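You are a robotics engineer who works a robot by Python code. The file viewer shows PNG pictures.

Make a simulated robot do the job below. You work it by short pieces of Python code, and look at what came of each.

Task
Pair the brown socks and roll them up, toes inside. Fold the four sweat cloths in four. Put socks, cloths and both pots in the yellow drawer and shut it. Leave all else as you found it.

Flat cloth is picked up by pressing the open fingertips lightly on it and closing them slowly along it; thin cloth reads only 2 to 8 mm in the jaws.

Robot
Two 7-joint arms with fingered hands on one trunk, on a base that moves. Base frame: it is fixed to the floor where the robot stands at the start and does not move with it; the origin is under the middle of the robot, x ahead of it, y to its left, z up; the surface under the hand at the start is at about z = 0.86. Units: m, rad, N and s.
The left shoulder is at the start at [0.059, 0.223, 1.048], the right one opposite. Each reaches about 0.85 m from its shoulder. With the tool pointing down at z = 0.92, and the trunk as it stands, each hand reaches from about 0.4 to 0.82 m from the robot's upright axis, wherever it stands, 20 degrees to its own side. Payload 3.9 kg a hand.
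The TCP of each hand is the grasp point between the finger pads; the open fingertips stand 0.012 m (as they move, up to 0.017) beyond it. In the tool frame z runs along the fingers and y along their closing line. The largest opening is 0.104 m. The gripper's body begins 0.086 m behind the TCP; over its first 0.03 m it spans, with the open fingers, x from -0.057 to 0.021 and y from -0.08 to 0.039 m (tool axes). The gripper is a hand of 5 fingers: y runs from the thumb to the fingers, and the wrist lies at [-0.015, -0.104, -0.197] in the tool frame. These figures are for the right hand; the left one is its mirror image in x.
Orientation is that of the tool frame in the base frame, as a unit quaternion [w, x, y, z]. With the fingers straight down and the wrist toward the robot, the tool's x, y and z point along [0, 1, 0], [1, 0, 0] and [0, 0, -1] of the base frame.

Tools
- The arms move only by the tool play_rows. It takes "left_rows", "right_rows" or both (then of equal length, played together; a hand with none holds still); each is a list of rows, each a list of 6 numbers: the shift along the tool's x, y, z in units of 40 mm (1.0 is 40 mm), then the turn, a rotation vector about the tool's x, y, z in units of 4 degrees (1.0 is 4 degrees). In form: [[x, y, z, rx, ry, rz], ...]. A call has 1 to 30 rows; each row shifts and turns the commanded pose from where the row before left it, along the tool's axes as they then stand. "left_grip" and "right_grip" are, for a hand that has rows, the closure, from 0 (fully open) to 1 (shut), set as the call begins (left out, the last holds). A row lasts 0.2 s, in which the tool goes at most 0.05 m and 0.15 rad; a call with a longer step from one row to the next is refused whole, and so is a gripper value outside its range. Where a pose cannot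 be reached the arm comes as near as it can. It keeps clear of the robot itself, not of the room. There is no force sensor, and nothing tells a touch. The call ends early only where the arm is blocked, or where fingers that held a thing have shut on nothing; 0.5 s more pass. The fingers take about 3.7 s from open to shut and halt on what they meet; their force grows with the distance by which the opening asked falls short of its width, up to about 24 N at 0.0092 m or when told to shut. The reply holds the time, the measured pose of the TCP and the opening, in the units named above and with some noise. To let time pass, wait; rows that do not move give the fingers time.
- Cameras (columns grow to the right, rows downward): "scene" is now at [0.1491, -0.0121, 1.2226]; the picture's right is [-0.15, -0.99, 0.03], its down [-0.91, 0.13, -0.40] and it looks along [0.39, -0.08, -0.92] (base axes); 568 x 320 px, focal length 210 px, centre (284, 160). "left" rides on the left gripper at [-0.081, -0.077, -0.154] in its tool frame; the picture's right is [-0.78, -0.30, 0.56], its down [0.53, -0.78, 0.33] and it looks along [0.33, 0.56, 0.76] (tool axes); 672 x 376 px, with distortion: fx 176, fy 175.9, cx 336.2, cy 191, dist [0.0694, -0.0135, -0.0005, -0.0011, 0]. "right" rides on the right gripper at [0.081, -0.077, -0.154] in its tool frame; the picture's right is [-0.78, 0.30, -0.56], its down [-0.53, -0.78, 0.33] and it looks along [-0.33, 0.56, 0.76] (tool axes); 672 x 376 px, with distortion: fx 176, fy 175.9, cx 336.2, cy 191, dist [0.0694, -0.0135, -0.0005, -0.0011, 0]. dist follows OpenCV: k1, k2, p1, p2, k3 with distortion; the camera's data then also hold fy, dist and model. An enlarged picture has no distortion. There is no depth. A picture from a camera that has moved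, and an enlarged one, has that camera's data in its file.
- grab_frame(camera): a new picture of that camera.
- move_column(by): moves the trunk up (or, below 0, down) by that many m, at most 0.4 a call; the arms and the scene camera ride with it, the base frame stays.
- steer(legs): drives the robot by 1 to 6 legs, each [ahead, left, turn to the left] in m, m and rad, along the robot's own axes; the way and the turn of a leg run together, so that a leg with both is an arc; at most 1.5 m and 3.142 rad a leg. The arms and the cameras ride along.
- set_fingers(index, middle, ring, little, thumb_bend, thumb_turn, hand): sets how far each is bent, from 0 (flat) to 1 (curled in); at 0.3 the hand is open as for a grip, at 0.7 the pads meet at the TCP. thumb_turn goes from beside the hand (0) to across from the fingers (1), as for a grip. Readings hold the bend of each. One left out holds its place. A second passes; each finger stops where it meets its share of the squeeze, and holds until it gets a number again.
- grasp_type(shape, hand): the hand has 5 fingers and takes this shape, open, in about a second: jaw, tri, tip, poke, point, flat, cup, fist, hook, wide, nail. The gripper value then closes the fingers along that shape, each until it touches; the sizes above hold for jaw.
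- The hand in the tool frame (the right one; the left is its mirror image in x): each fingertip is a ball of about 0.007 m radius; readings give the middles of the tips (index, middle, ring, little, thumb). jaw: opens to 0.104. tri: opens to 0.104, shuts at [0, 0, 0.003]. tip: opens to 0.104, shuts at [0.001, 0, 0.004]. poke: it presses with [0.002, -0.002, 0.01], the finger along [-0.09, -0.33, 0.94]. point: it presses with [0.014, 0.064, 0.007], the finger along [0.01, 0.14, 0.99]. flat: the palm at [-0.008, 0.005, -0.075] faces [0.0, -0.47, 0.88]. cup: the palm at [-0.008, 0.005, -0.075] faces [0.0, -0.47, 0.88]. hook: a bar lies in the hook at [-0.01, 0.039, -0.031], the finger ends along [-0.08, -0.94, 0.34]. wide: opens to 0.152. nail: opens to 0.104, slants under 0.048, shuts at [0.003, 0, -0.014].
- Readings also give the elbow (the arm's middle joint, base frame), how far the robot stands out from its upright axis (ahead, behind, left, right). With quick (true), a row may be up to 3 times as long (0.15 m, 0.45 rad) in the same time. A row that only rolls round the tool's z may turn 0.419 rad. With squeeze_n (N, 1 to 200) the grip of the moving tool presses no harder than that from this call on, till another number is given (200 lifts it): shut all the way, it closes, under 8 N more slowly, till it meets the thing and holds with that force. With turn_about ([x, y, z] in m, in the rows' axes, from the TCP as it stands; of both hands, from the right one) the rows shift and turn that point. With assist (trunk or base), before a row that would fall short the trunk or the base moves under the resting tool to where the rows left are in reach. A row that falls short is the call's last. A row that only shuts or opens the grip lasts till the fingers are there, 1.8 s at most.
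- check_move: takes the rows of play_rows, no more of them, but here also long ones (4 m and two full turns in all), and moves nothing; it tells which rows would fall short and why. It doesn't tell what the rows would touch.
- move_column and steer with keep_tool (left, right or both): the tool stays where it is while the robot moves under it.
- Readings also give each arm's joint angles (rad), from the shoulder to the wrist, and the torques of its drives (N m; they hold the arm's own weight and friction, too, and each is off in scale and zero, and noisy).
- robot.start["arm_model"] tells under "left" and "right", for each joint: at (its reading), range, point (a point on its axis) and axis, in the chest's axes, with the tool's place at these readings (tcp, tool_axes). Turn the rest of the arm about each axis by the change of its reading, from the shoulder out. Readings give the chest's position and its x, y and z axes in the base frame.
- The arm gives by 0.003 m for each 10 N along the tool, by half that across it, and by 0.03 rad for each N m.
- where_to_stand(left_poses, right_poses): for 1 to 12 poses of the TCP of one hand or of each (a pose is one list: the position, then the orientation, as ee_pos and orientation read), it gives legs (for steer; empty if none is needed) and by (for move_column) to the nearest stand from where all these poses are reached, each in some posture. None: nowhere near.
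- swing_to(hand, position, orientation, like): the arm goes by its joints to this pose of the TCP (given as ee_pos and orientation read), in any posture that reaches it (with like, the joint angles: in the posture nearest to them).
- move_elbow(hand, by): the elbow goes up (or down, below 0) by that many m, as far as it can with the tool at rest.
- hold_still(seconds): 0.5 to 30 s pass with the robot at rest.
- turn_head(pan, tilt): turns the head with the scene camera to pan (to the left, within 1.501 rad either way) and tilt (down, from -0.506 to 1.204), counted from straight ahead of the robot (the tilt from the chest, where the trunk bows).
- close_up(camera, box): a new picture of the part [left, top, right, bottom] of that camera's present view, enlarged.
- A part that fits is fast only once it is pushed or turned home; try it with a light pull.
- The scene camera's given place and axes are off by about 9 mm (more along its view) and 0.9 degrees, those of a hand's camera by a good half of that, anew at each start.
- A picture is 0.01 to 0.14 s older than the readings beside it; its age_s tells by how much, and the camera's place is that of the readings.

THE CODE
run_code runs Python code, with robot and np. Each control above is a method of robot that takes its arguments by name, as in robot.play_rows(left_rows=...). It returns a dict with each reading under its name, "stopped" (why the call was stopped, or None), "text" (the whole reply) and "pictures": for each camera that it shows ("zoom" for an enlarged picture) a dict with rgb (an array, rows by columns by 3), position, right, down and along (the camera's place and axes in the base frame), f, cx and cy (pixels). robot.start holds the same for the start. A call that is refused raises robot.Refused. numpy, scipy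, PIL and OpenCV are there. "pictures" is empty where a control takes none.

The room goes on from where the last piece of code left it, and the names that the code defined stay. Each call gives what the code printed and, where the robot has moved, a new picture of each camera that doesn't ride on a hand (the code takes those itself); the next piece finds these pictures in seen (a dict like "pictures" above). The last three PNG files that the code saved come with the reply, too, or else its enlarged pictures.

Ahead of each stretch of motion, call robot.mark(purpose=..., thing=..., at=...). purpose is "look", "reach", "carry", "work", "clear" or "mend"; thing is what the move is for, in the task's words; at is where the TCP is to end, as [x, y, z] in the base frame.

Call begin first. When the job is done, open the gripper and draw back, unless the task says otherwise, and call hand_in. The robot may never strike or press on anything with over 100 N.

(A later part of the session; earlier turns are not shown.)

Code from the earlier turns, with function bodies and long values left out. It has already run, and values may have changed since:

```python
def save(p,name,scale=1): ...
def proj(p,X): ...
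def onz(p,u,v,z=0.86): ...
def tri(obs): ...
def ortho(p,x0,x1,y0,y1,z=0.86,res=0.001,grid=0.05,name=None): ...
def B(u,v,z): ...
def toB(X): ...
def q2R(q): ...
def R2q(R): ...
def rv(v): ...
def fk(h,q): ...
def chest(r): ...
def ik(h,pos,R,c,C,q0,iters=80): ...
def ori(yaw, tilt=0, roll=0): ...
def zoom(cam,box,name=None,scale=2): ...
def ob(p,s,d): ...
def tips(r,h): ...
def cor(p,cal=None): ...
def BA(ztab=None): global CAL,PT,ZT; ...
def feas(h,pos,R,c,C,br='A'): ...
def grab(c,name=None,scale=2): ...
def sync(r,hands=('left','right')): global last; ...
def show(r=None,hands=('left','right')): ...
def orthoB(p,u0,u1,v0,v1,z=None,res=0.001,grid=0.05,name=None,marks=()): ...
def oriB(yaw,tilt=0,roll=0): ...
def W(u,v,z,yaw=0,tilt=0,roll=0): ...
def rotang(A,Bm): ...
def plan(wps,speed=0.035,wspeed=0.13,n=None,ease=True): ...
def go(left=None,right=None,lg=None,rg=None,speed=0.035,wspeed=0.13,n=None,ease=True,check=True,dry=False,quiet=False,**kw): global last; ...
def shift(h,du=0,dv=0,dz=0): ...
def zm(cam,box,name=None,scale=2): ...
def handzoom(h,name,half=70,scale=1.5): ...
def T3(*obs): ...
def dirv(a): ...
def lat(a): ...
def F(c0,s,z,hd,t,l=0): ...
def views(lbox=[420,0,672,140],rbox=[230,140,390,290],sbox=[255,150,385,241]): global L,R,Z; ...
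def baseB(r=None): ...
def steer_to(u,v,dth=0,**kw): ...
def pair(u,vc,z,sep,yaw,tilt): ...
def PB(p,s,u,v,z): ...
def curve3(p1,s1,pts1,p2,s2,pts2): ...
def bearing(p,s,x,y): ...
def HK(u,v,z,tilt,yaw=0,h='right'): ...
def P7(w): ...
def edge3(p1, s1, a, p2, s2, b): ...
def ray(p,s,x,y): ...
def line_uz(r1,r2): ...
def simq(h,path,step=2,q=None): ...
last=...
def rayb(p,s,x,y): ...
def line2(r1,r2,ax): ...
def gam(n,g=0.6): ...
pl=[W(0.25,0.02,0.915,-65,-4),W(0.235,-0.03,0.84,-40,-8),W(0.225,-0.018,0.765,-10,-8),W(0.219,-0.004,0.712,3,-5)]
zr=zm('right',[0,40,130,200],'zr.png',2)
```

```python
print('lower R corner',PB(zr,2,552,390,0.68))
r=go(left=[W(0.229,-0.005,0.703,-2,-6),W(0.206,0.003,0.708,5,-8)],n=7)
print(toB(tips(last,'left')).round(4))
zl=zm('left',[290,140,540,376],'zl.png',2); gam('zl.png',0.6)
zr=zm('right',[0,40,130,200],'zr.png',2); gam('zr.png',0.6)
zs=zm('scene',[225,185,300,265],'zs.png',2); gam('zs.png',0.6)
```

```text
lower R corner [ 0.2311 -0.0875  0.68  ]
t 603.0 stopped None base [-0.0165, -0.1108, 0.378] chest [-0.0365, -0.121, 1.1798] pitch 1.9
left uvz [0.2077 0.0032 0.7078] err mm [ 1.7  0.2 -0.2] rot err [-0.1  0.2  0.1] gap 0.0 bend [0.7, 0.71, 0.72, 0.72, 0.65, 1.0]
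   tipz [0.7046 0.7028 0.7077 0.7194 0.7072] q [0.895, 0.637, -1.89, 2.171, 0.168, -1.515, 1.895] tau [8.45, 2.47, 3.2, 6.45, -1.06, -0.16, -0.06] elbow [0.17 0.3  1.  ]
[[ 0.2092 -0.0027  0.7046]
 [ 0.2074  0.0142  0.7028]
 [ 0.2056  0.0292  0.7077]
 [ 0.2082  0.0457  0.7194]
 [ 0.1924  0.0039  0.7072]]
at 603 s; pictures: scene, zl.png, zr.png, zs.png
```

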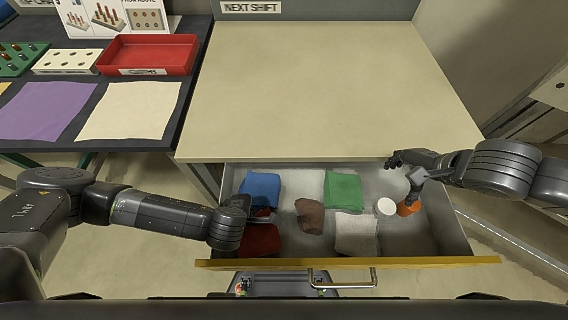

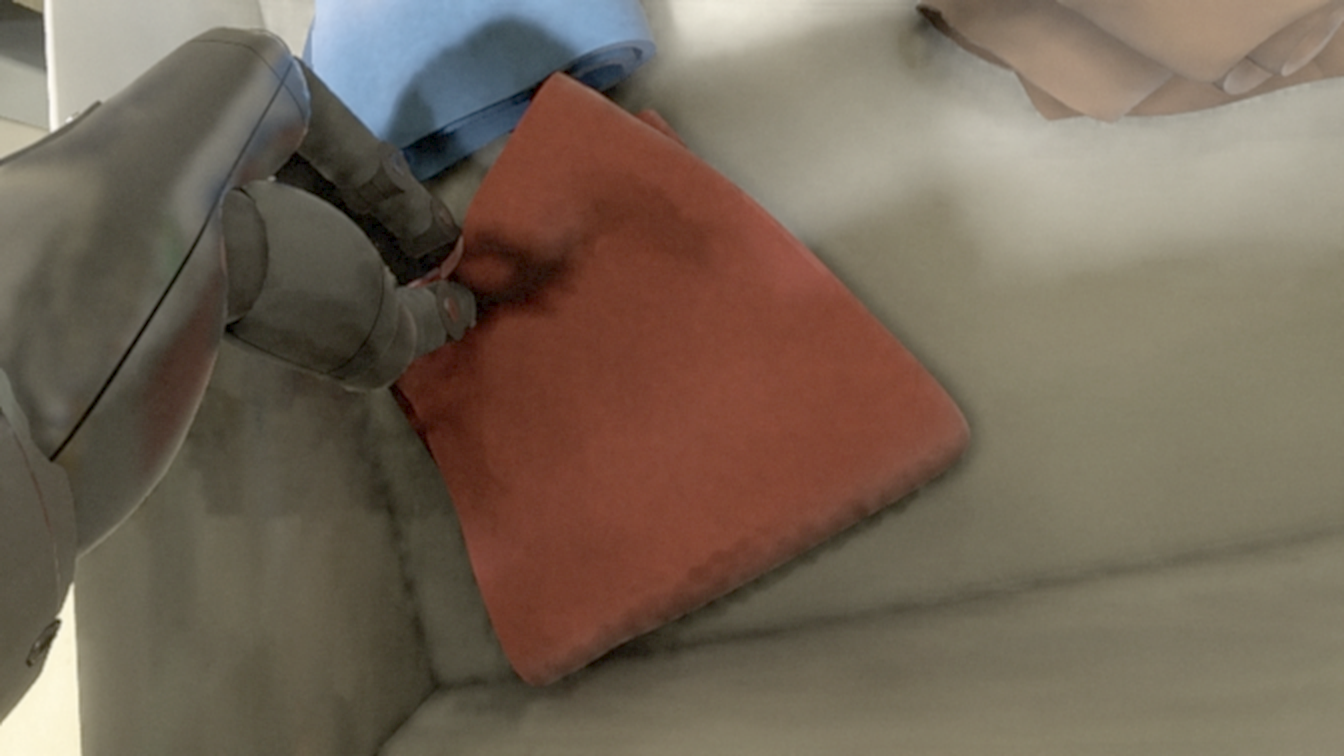

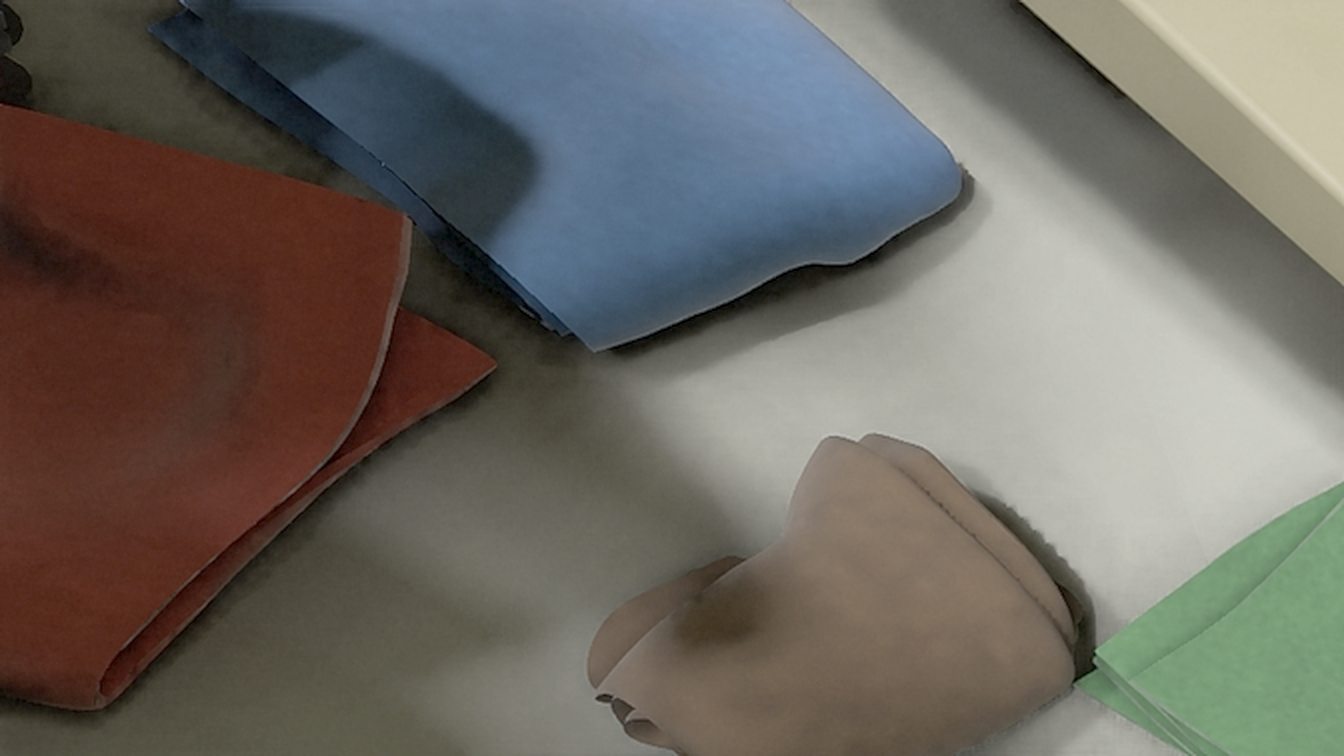

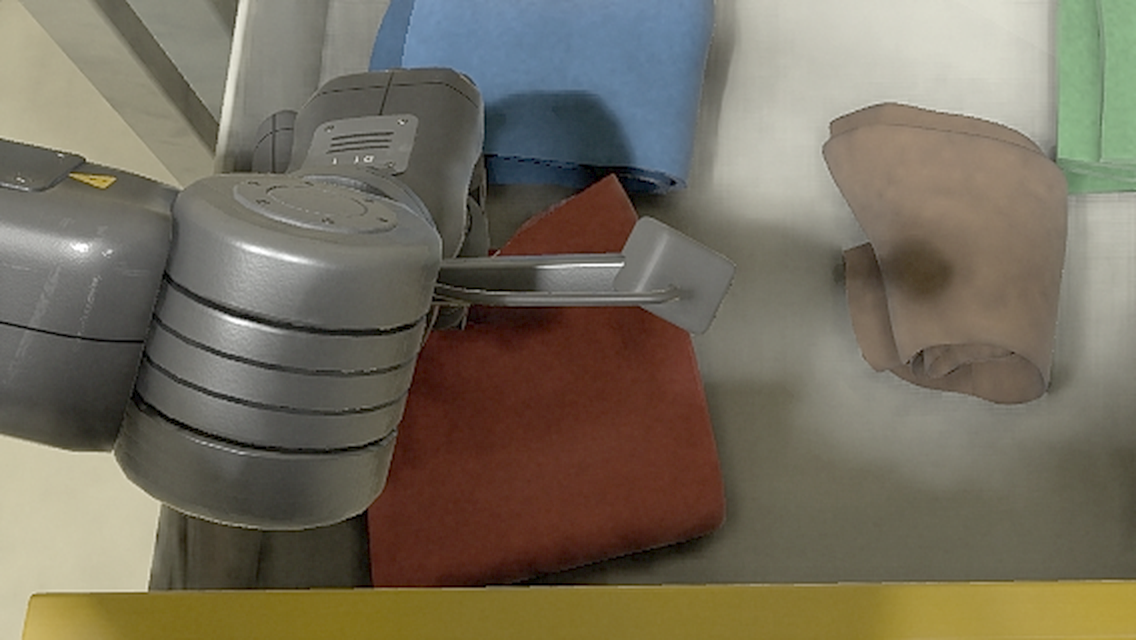

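```python
print('lower R corner',PB(zr,2,497,366,0.68))
r=go(left=[W(0.198,0.001,0.73,3,-9),W(0.178,0.0,0.752,0,-10)],n=7)
print(toB(tips(last,'left')).round(4))
zl=zm('left',[290,140,540,376],'zl.png',2); gam('zl.png',0.6)
zr=zm('right',[0,40,130,200],'zr.png',2); gam('zr.png',0.6)
zs=zm('scene',[225,185,300,265],'zs.png',2); gam('zs.png',0.6)
```

```text
lower R corner [ 0.2287 -0.0756  0.68  ]
t 604.7 stopped None base [-0.0165, -0.1108, 0.378] chest [-0.0366, -0.1211, 1.1804] pitch 1.9
left uvz [ 1.793e-01 -6.000e-04  7.520e-01] err mm [ 1.3 -0.6  0. ] rot err [ 0.  -0.1 -0.1] gap 0.0 bend [0.7, 0.71, 0.72, 0.72, 0.65, 1.0]
   tipz [0.7488 0.7469 0.7517 0.7632 0.7519] q [0.944, 0.66, -1.888, 2.342, 0.234, -1.602, 1.848] tau [7.92, 2.42, 3.02, 6.55, -0.91, -0.21, 0.0] elbow [0.18 0.31 1.01]
[[ 0.1801 -0.0066  0.7488]
 [ 0.1797  0.0104  0.7469]
 [ 0.1793  0.0255  0.7517]
 [ 0.1837  0.0418  0.7632]
 [ 0.1641  0.0014  0.7519]]
at 605 s; pictures: scene, zl.png, zr.png, zs.png
```

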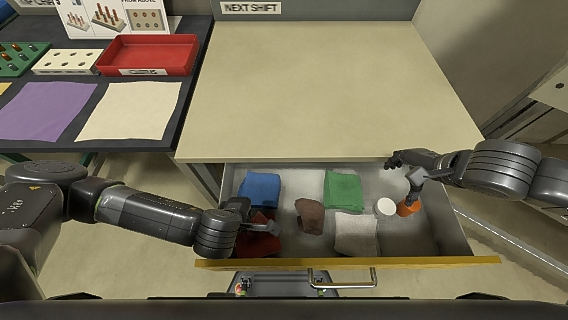

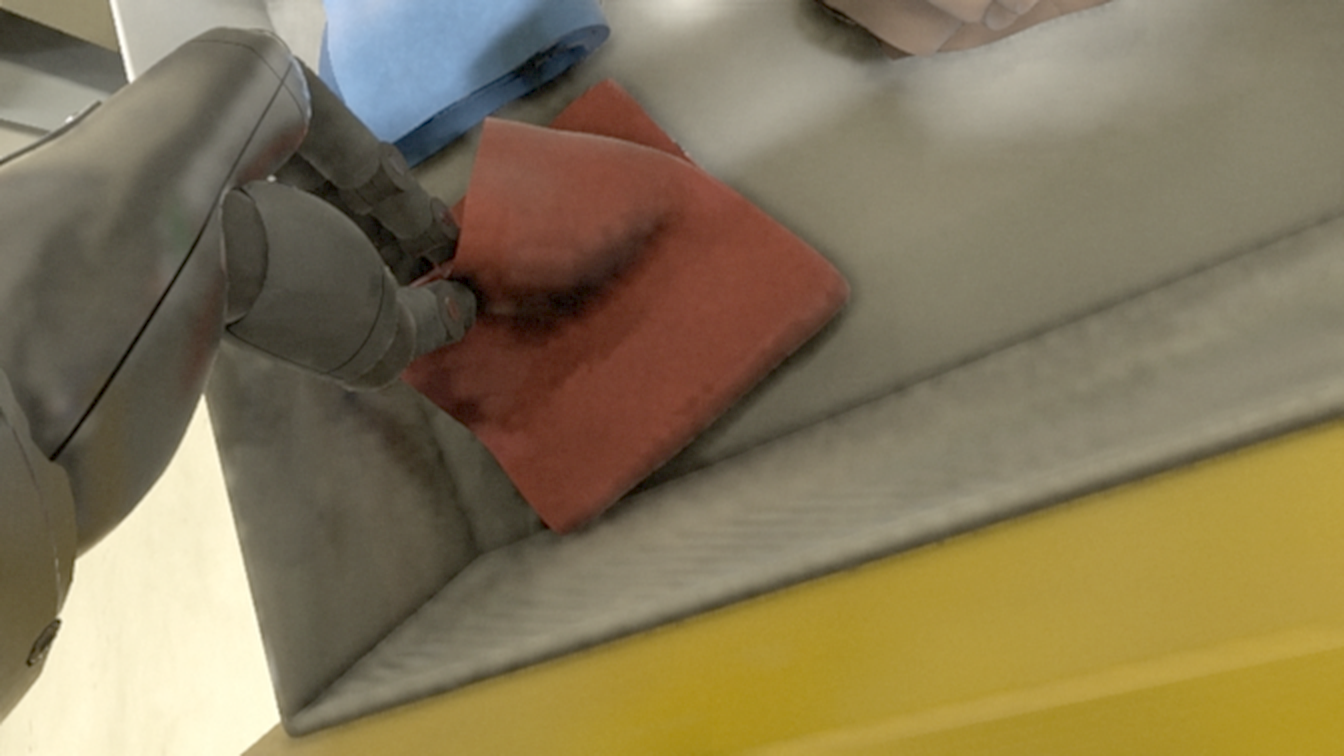

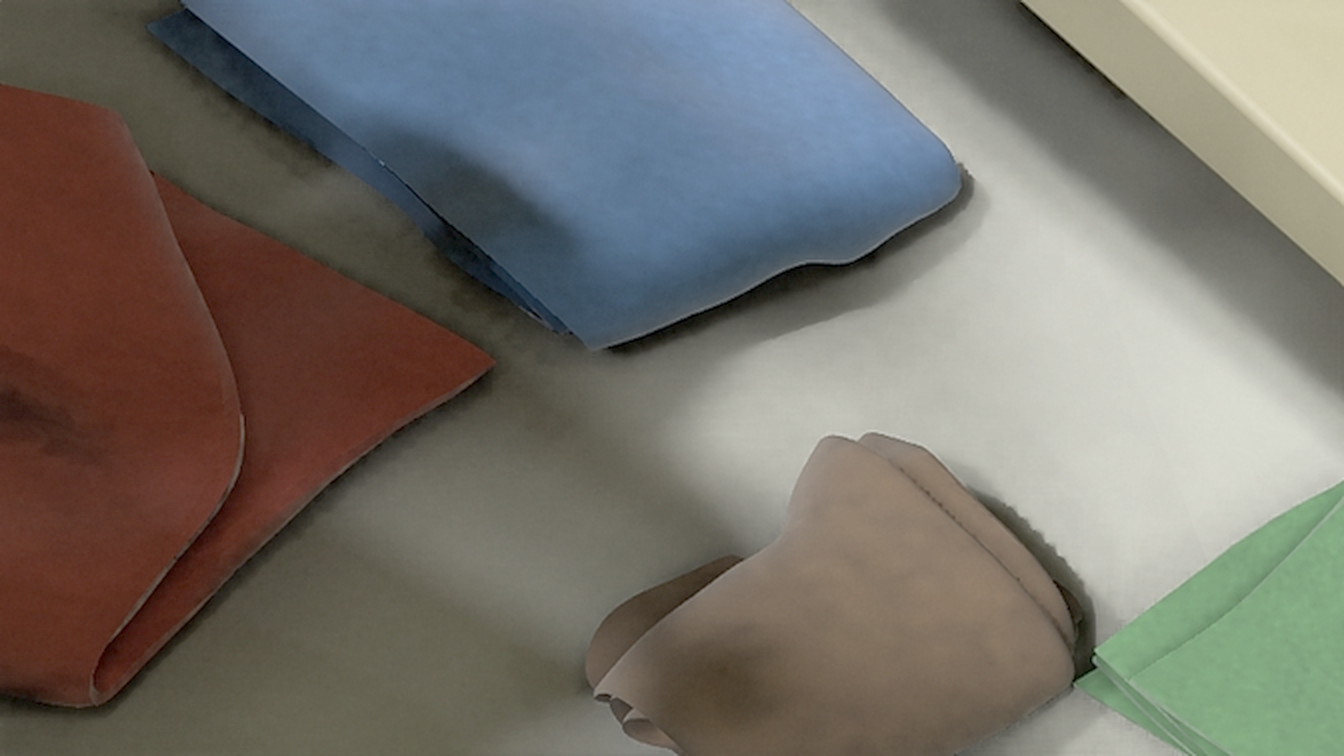

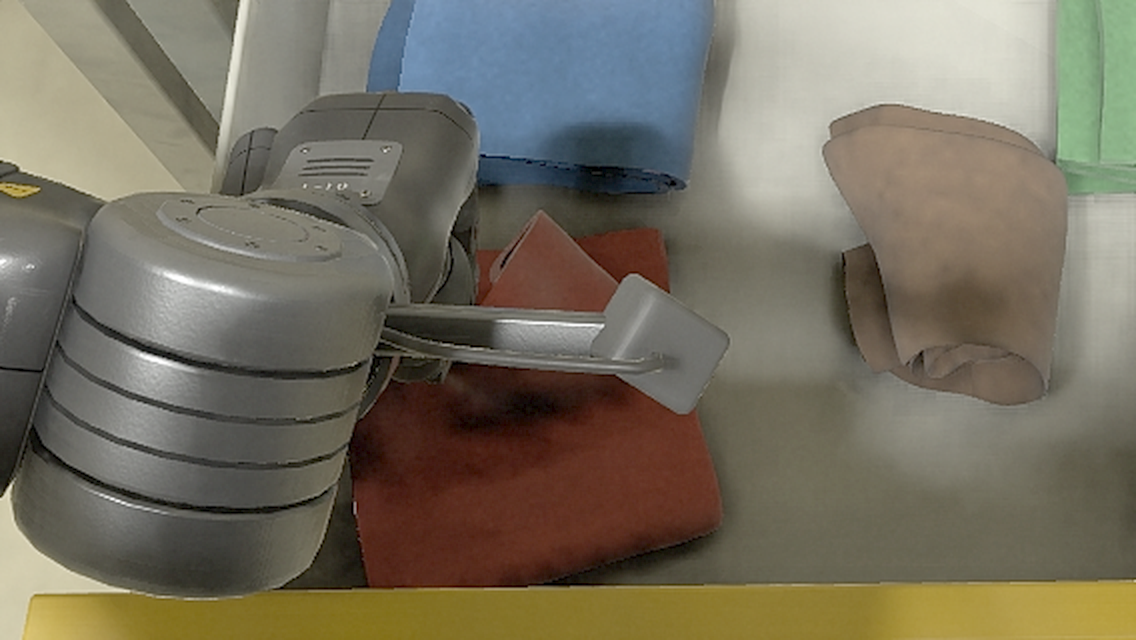

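```python
for x,y in [(663,229),(585,237),(480,251)]: print('low s',PB(zs,2,x,y,0.679))
for x,y in [(495,362),(300,252),(152,170)]: print('low r',PB(zr,2,x,y,0.679))
for x,y in [(610,79),(553,125),(455,207)]: print('low l',PB(zl,2,x,y,0.679))
for x,y in [(848,292),(700,430),(560,533)]: print('spine l',PB(zl,2,x,y,0.685))
for x,y in [(720,525),(640,555),(560,580)]: print('spine s',PB(zs,2,x,y,0.683))
for x,y in [(475,556),(700,468),(1000,350)]: print('wall',PB(zl,2,x,y,0.674))
print('upper R',T3((zl,2,486,118),(zs,2,541,210),(zr,2,120,112)))
```

```text
low s [ 0.2314 -0.0766  0.679 ]
low s [ 0.2285 -0.0449  0.679 ]
low s [ 0.2232 -0.0027  0.679 ]
low r [ 0.2294 -0.0741  0.679 ]
low r [ 0.2259 -0.0301  0.679 ]
low r [ 2.232e-01 -1.000e-04  6.790e-01]
low l [ 0.2312 -0.0745  0.679 ]
low l [ 0.2279 -0.0443  0.679 ]
low l [0.2205 0.0133 0.679 ]
spine l [ 0.1203 -0.0981  0.685 ]
spine l [ 0.1005 -0.0345  0.685 ]
spine l [0.0871 0.0295 0.685 ]
spine s [ 0.1189 -0.0991  0.683 ]
spine s [ 0.1091 -0.0696  0.683 ]
spine s [ 0.101  -0.0406  0.683 ]
wall [0.0884 0.0737 0.674 ]
wall [ 0.0884 -0.0258  0.674 ]
wall [ 0.0885 -0.1232  0.674 ]
upper R (array([ 0.2239, -0.0319,  0.7297]), [0.0003, 0.0003, 0.0001])
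at 605 s; pictures: none, as the robot has not moved
```

```python
r=go(left=[W(0.194,0.005,0.735,2,-8),W(0.204,0.008,0.712,3,-6),W(0.204,0.008,0.70,3,-5)],n=7)
zl=zm('left',[290,140,540,376],'zl.png',2); gam('zl.png',0.6)
zr=zm('right',[0,40,130,200],'zr.png',2); gam('zr.png',0.6)
zs=zm('scene',[225,185,300,265],'zs.png',2); gam('zs.png',0.6)
```

```text
t 606.5 stopped None base [-0.0165, -0.1108, 0.378] chest [-0.0366, -0.1209, 1.18] pitch 1.9
left uvz [0.2054 0.0073 0.6994] err mm [ 1.4 -0.7 -0.6] rot err [-0.1  0.  -0.1] gap 0.0 bend [0.7, 0.71, 0.72, 0.72, 0.65, 1.0]
   tipz [0.6963 0.6944 0.6992 0.7111 0.698 ] q [0.876, 0.646, -1.934, 2.164, 0.065, -1.501, 1.908] tau [7.88, 2.74, 3.07, 6.64, -0.96, -0.25, -0.03] elbow [0.16 0.31 0.99]
at 607 s; pictures: scene, zl.png, zr.png, zs.png
```

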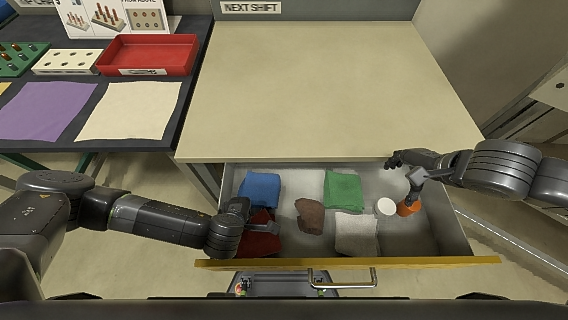

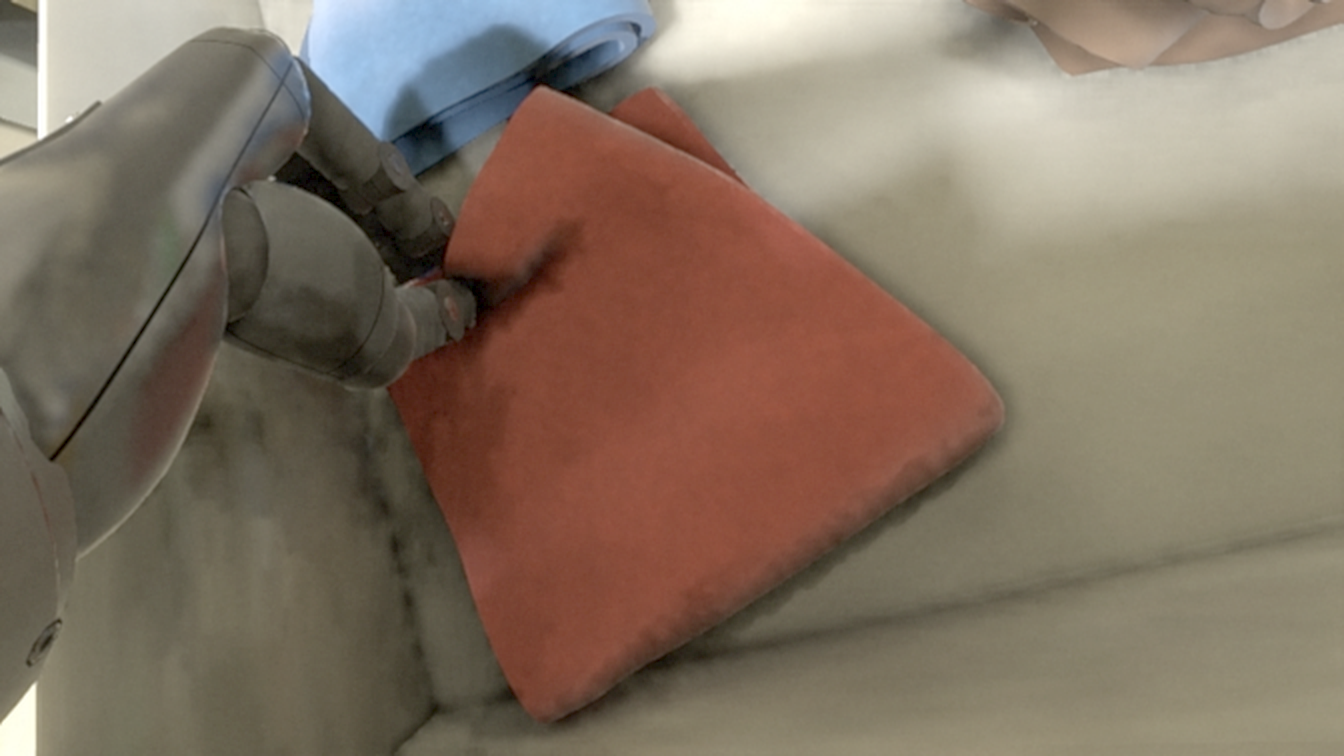

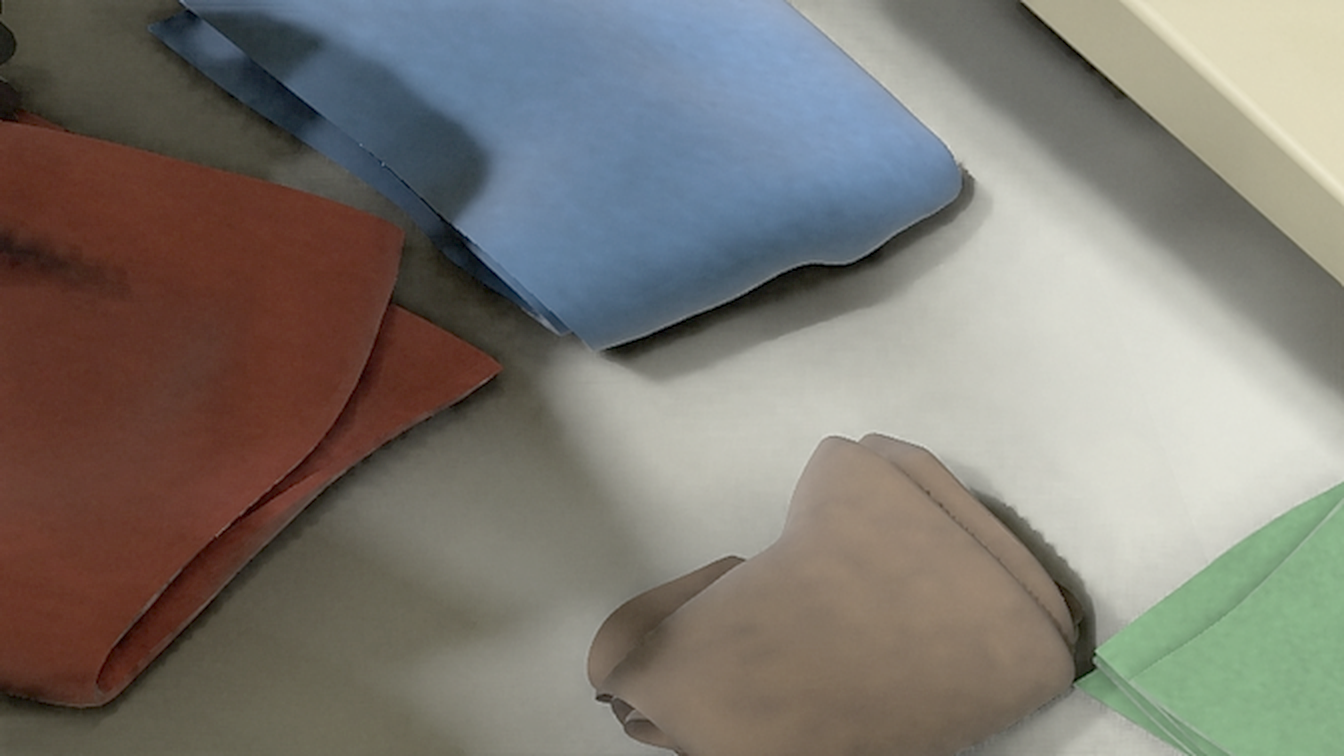

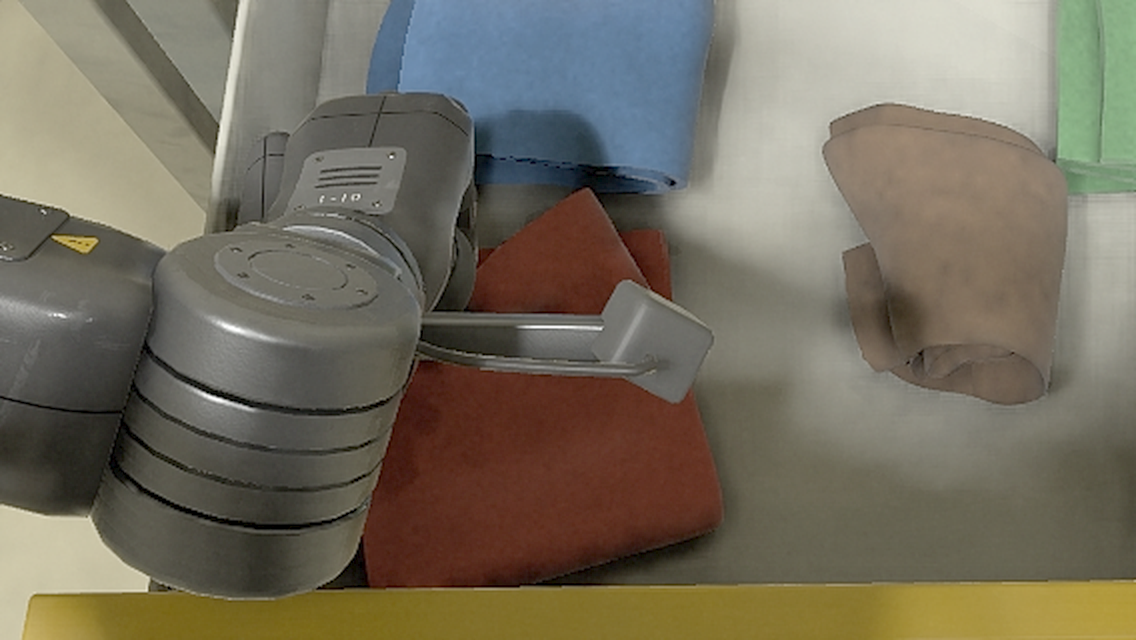

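```python
robot.mark(purpose='clear',thing='red sweat cloth',at=B(0.24,0.0,0.89).tolist())
r=go(left=[W(0.207,0.007,0.703,2,-5),W(0.214,0.005,0.712,1,-5)],lg=0.5,n=6,ease=False)
zl=zm('left',[290,140,540,376],'zl.png',2); gam('zl.png',0.6)
zr=zm('right',[0,40,130,200],'zr.png',2); gam('zr.png',0.6)
pl=[W(0.225,-0.015,0.765,-10,-8),W(0.235,-0.02,0.83,-35,-8),W(0.245,0.02,0.885,-55,-6)]
print(go(left=pl,dry=True))
```

```text
t 608.2 stopped None base [-0.0165, -0.1108, 0.378] chest [-0.0364, -0.1209, 1.18] pitch 1.9
left uvz [0.216  0.0048 0.7116] err mm [ 2.  -0.2 -0.4] rot err [-0.1  0.2 -0.2] gap 0.0505 bend [0.5, 0.5, 0.5, 0.5, 0.52, 1.0]
   tipz [0.7047 0.7052 0.7074 0.7208 0.7124] q [0.913, 0.653, -1.916, 2.18, 0.103, -1.489, 1.859] tau [9.09, 2.94, 3.39, 6.39, -1.0, -0.25, -0.03] elbow [0.17 0.31 1.  ]
CHECK 10 rows: every row is in reach
True
at 608 s; pictures: scene, zl.png, zr.png
```

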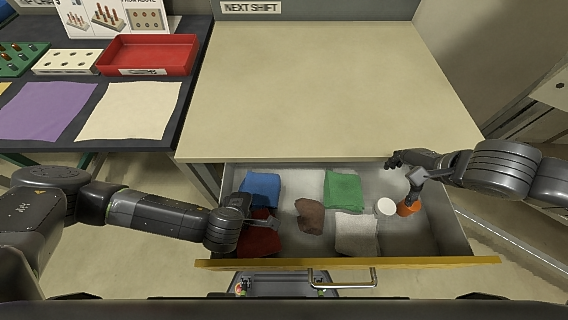

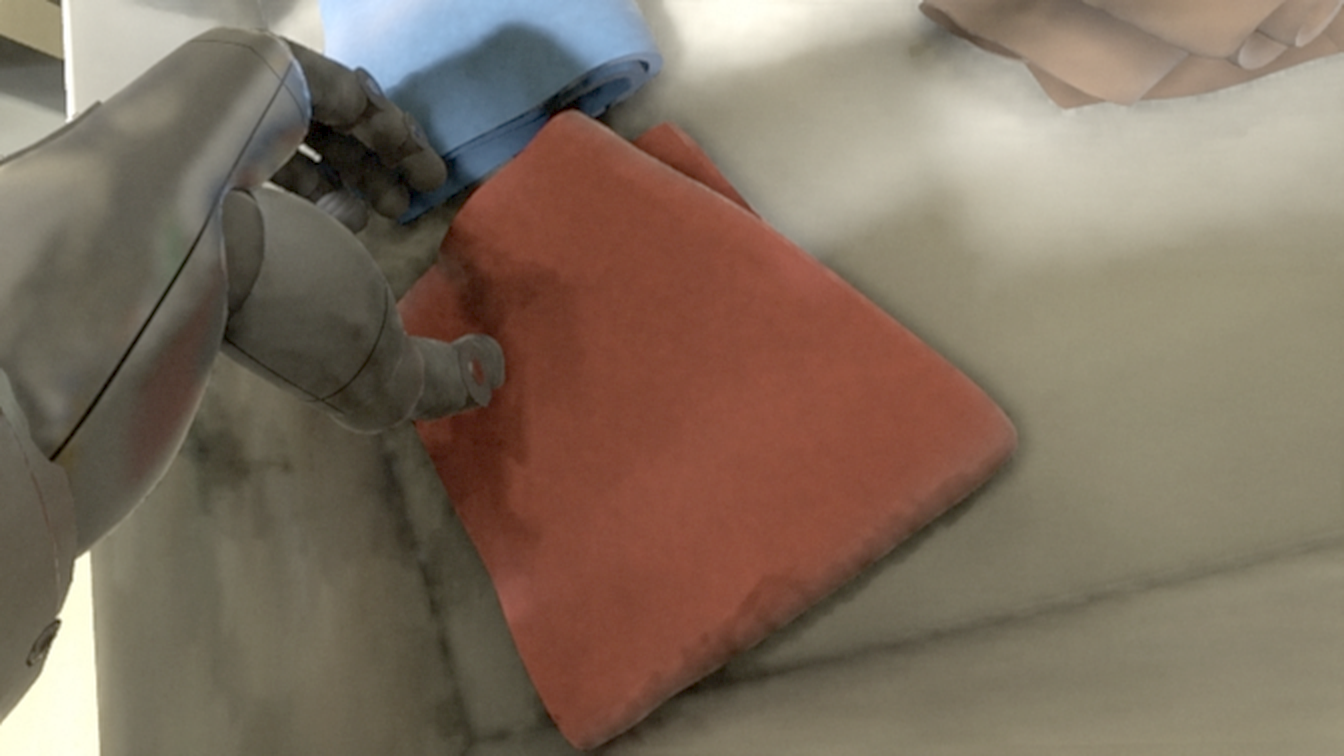

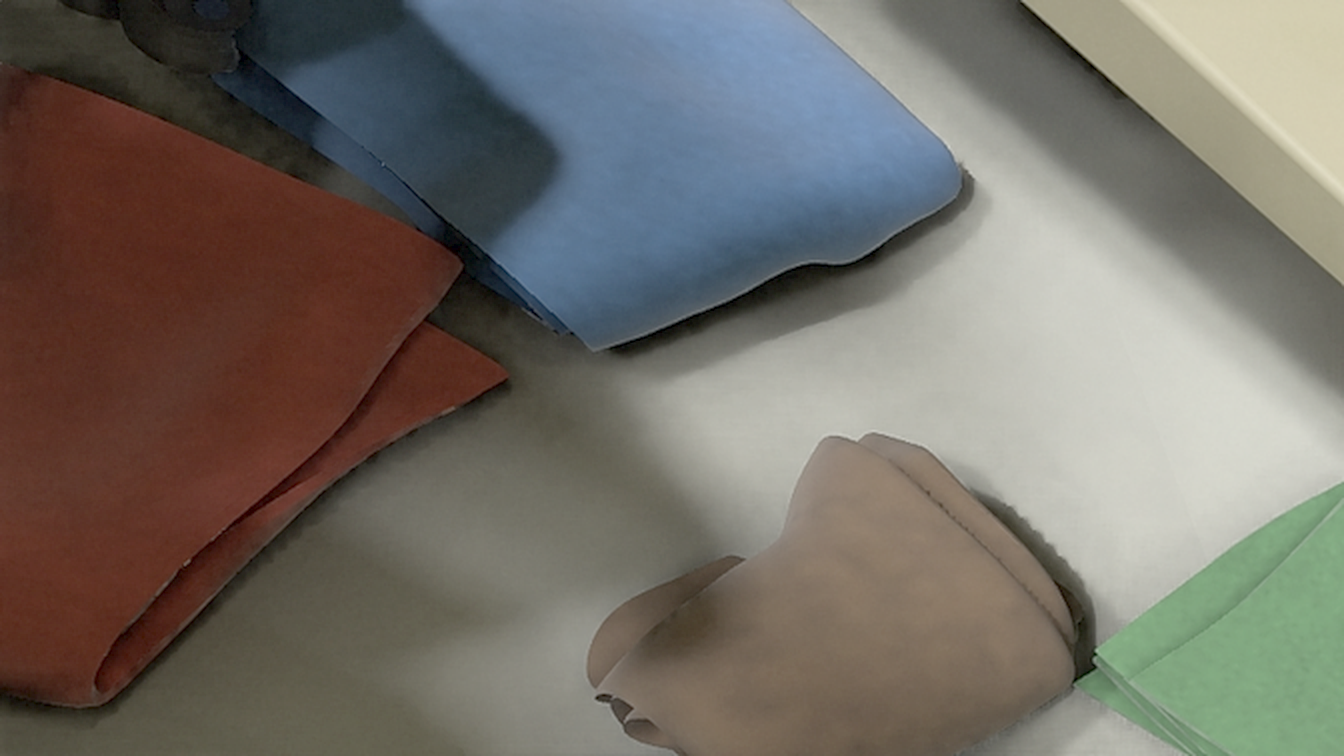

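```python
pl=[W(0.225,-0.015,0.765,-10,-8),W(0.235,-0.015,0.83,-35,-8),W(0.245,0.045,0.885,-55,-6)]
r=go(left=pl,lg=0.15,speed=0.03)
zs=zm('scene',[225,195,300,265],'zs.png',2); gam('zs.png',0.6)
p3=grab('left','l.png',2); gam('l.png',0.7)
orthoB(zs,0.06,0.30,-0.16,0.10,z=0.684,res=0.0003,name='o.png'); gam('o.png',0.6)
```

```text
t 610.8 stopped None base [-0.0165, -0.1109, 0.378] chest [-0.0366, -0.1203, 1.1799] pitch 1.9
left uvz [0.2467 0.0451 0.8854] err mm [1.7 0.1 0.4] rot err [ 0.1 -0.1  0.1] gap 0.0883 bend [0.36, 0.36, 0.36, 0.36, 0.36, 0.98]
   tipz [0.8758 0.8767 0.8797 0.896  0.8878] q [1.604, 1.089, -1.941, 2.412, 1.011, -0.841, 0.543] tau [8.28, -0.2, 4.6, 2.79, -0.67, 0.65, -0.03] elbow [0.14 0.41 1.17]
at 611 s; pictures: scene, zs.png, l.png, o.png
```

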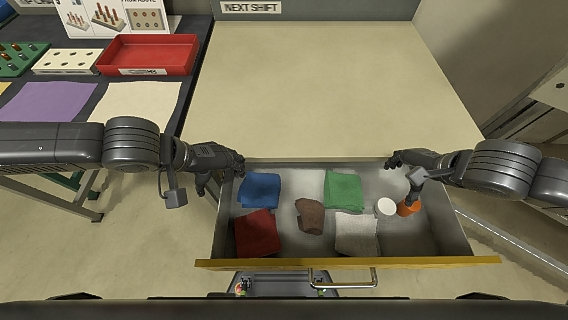

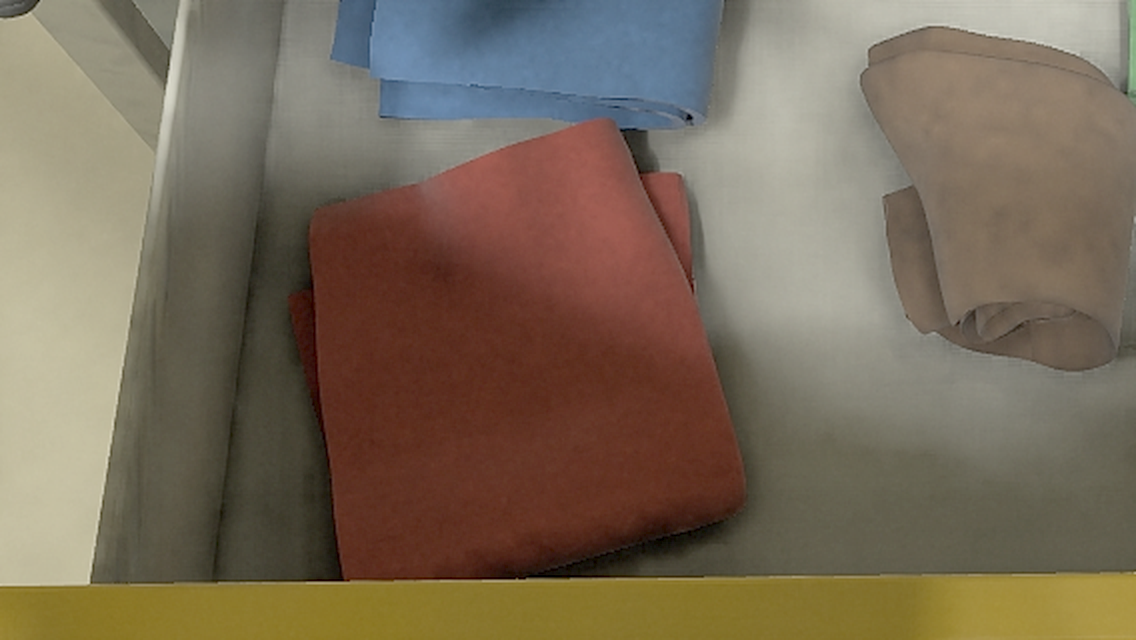

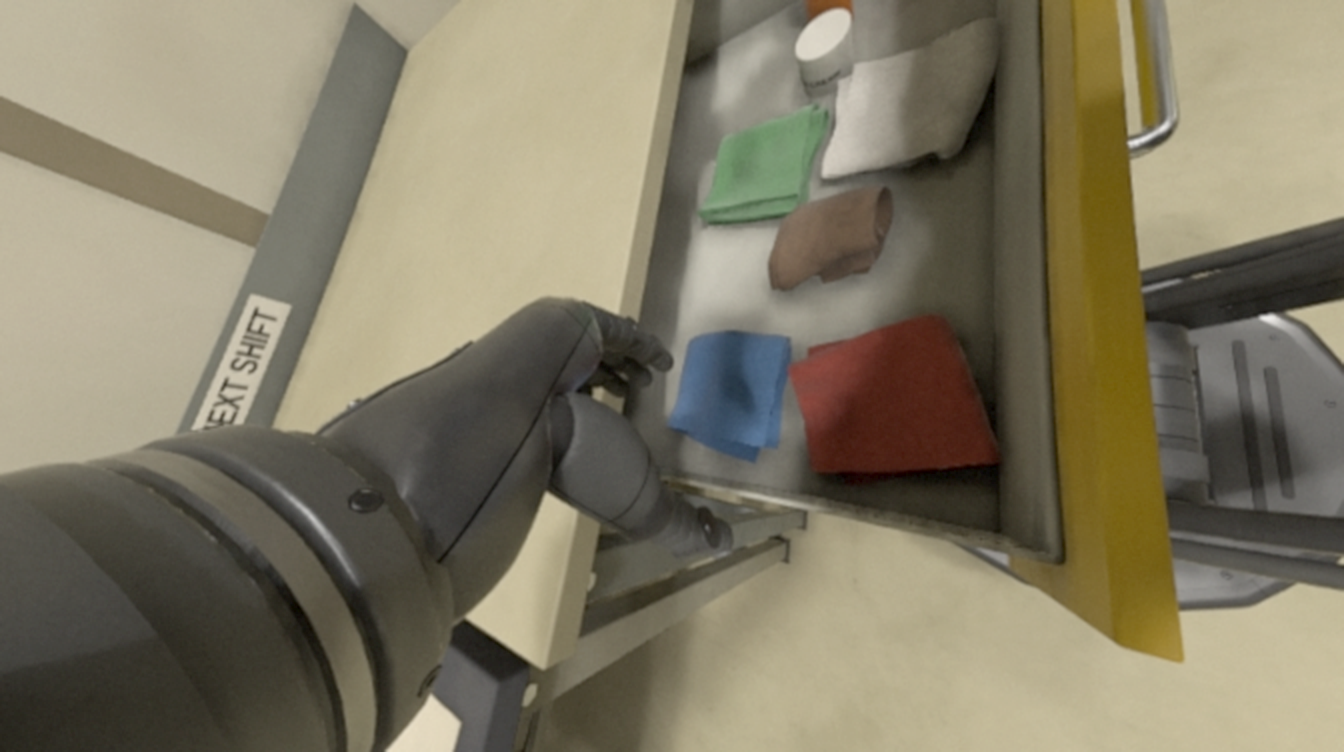

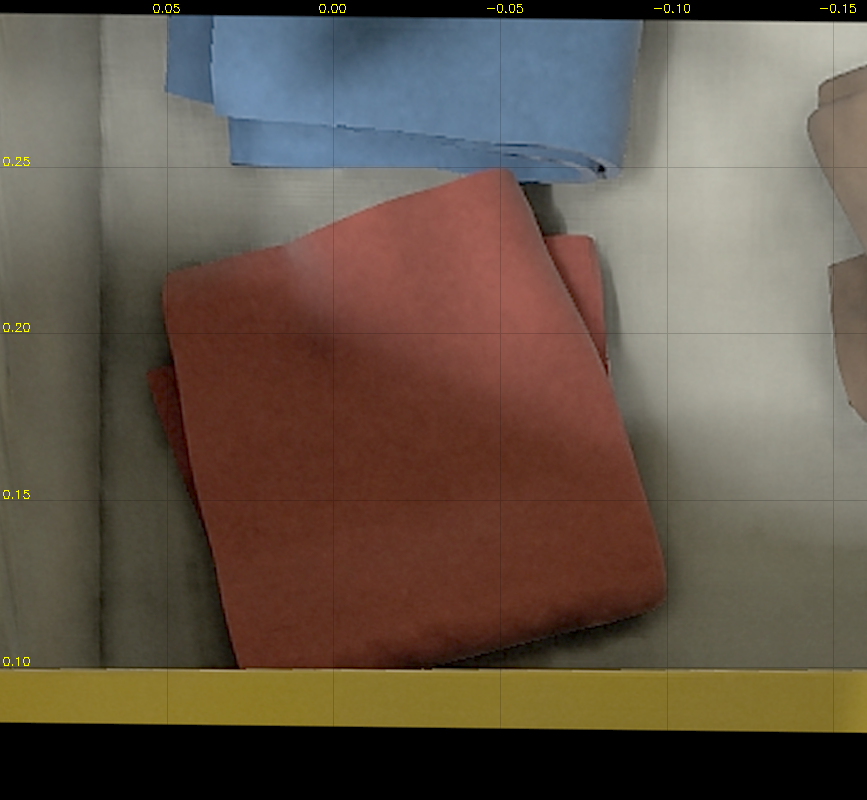

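```python
zl=zm('left',[380,145,520,255],'zl.png',2); gam('zl.png',0.55)
zl2=zm('left',[340,0,510,150],'zl2.png',2); gam('zl2.png',0.7)
zr=zm('right',[90,130,370,330],'zr.png',2); gam('zr.png',0.7)
```

```text
at 611 s; pictures: zl.png, zl2.png, zr.png
```

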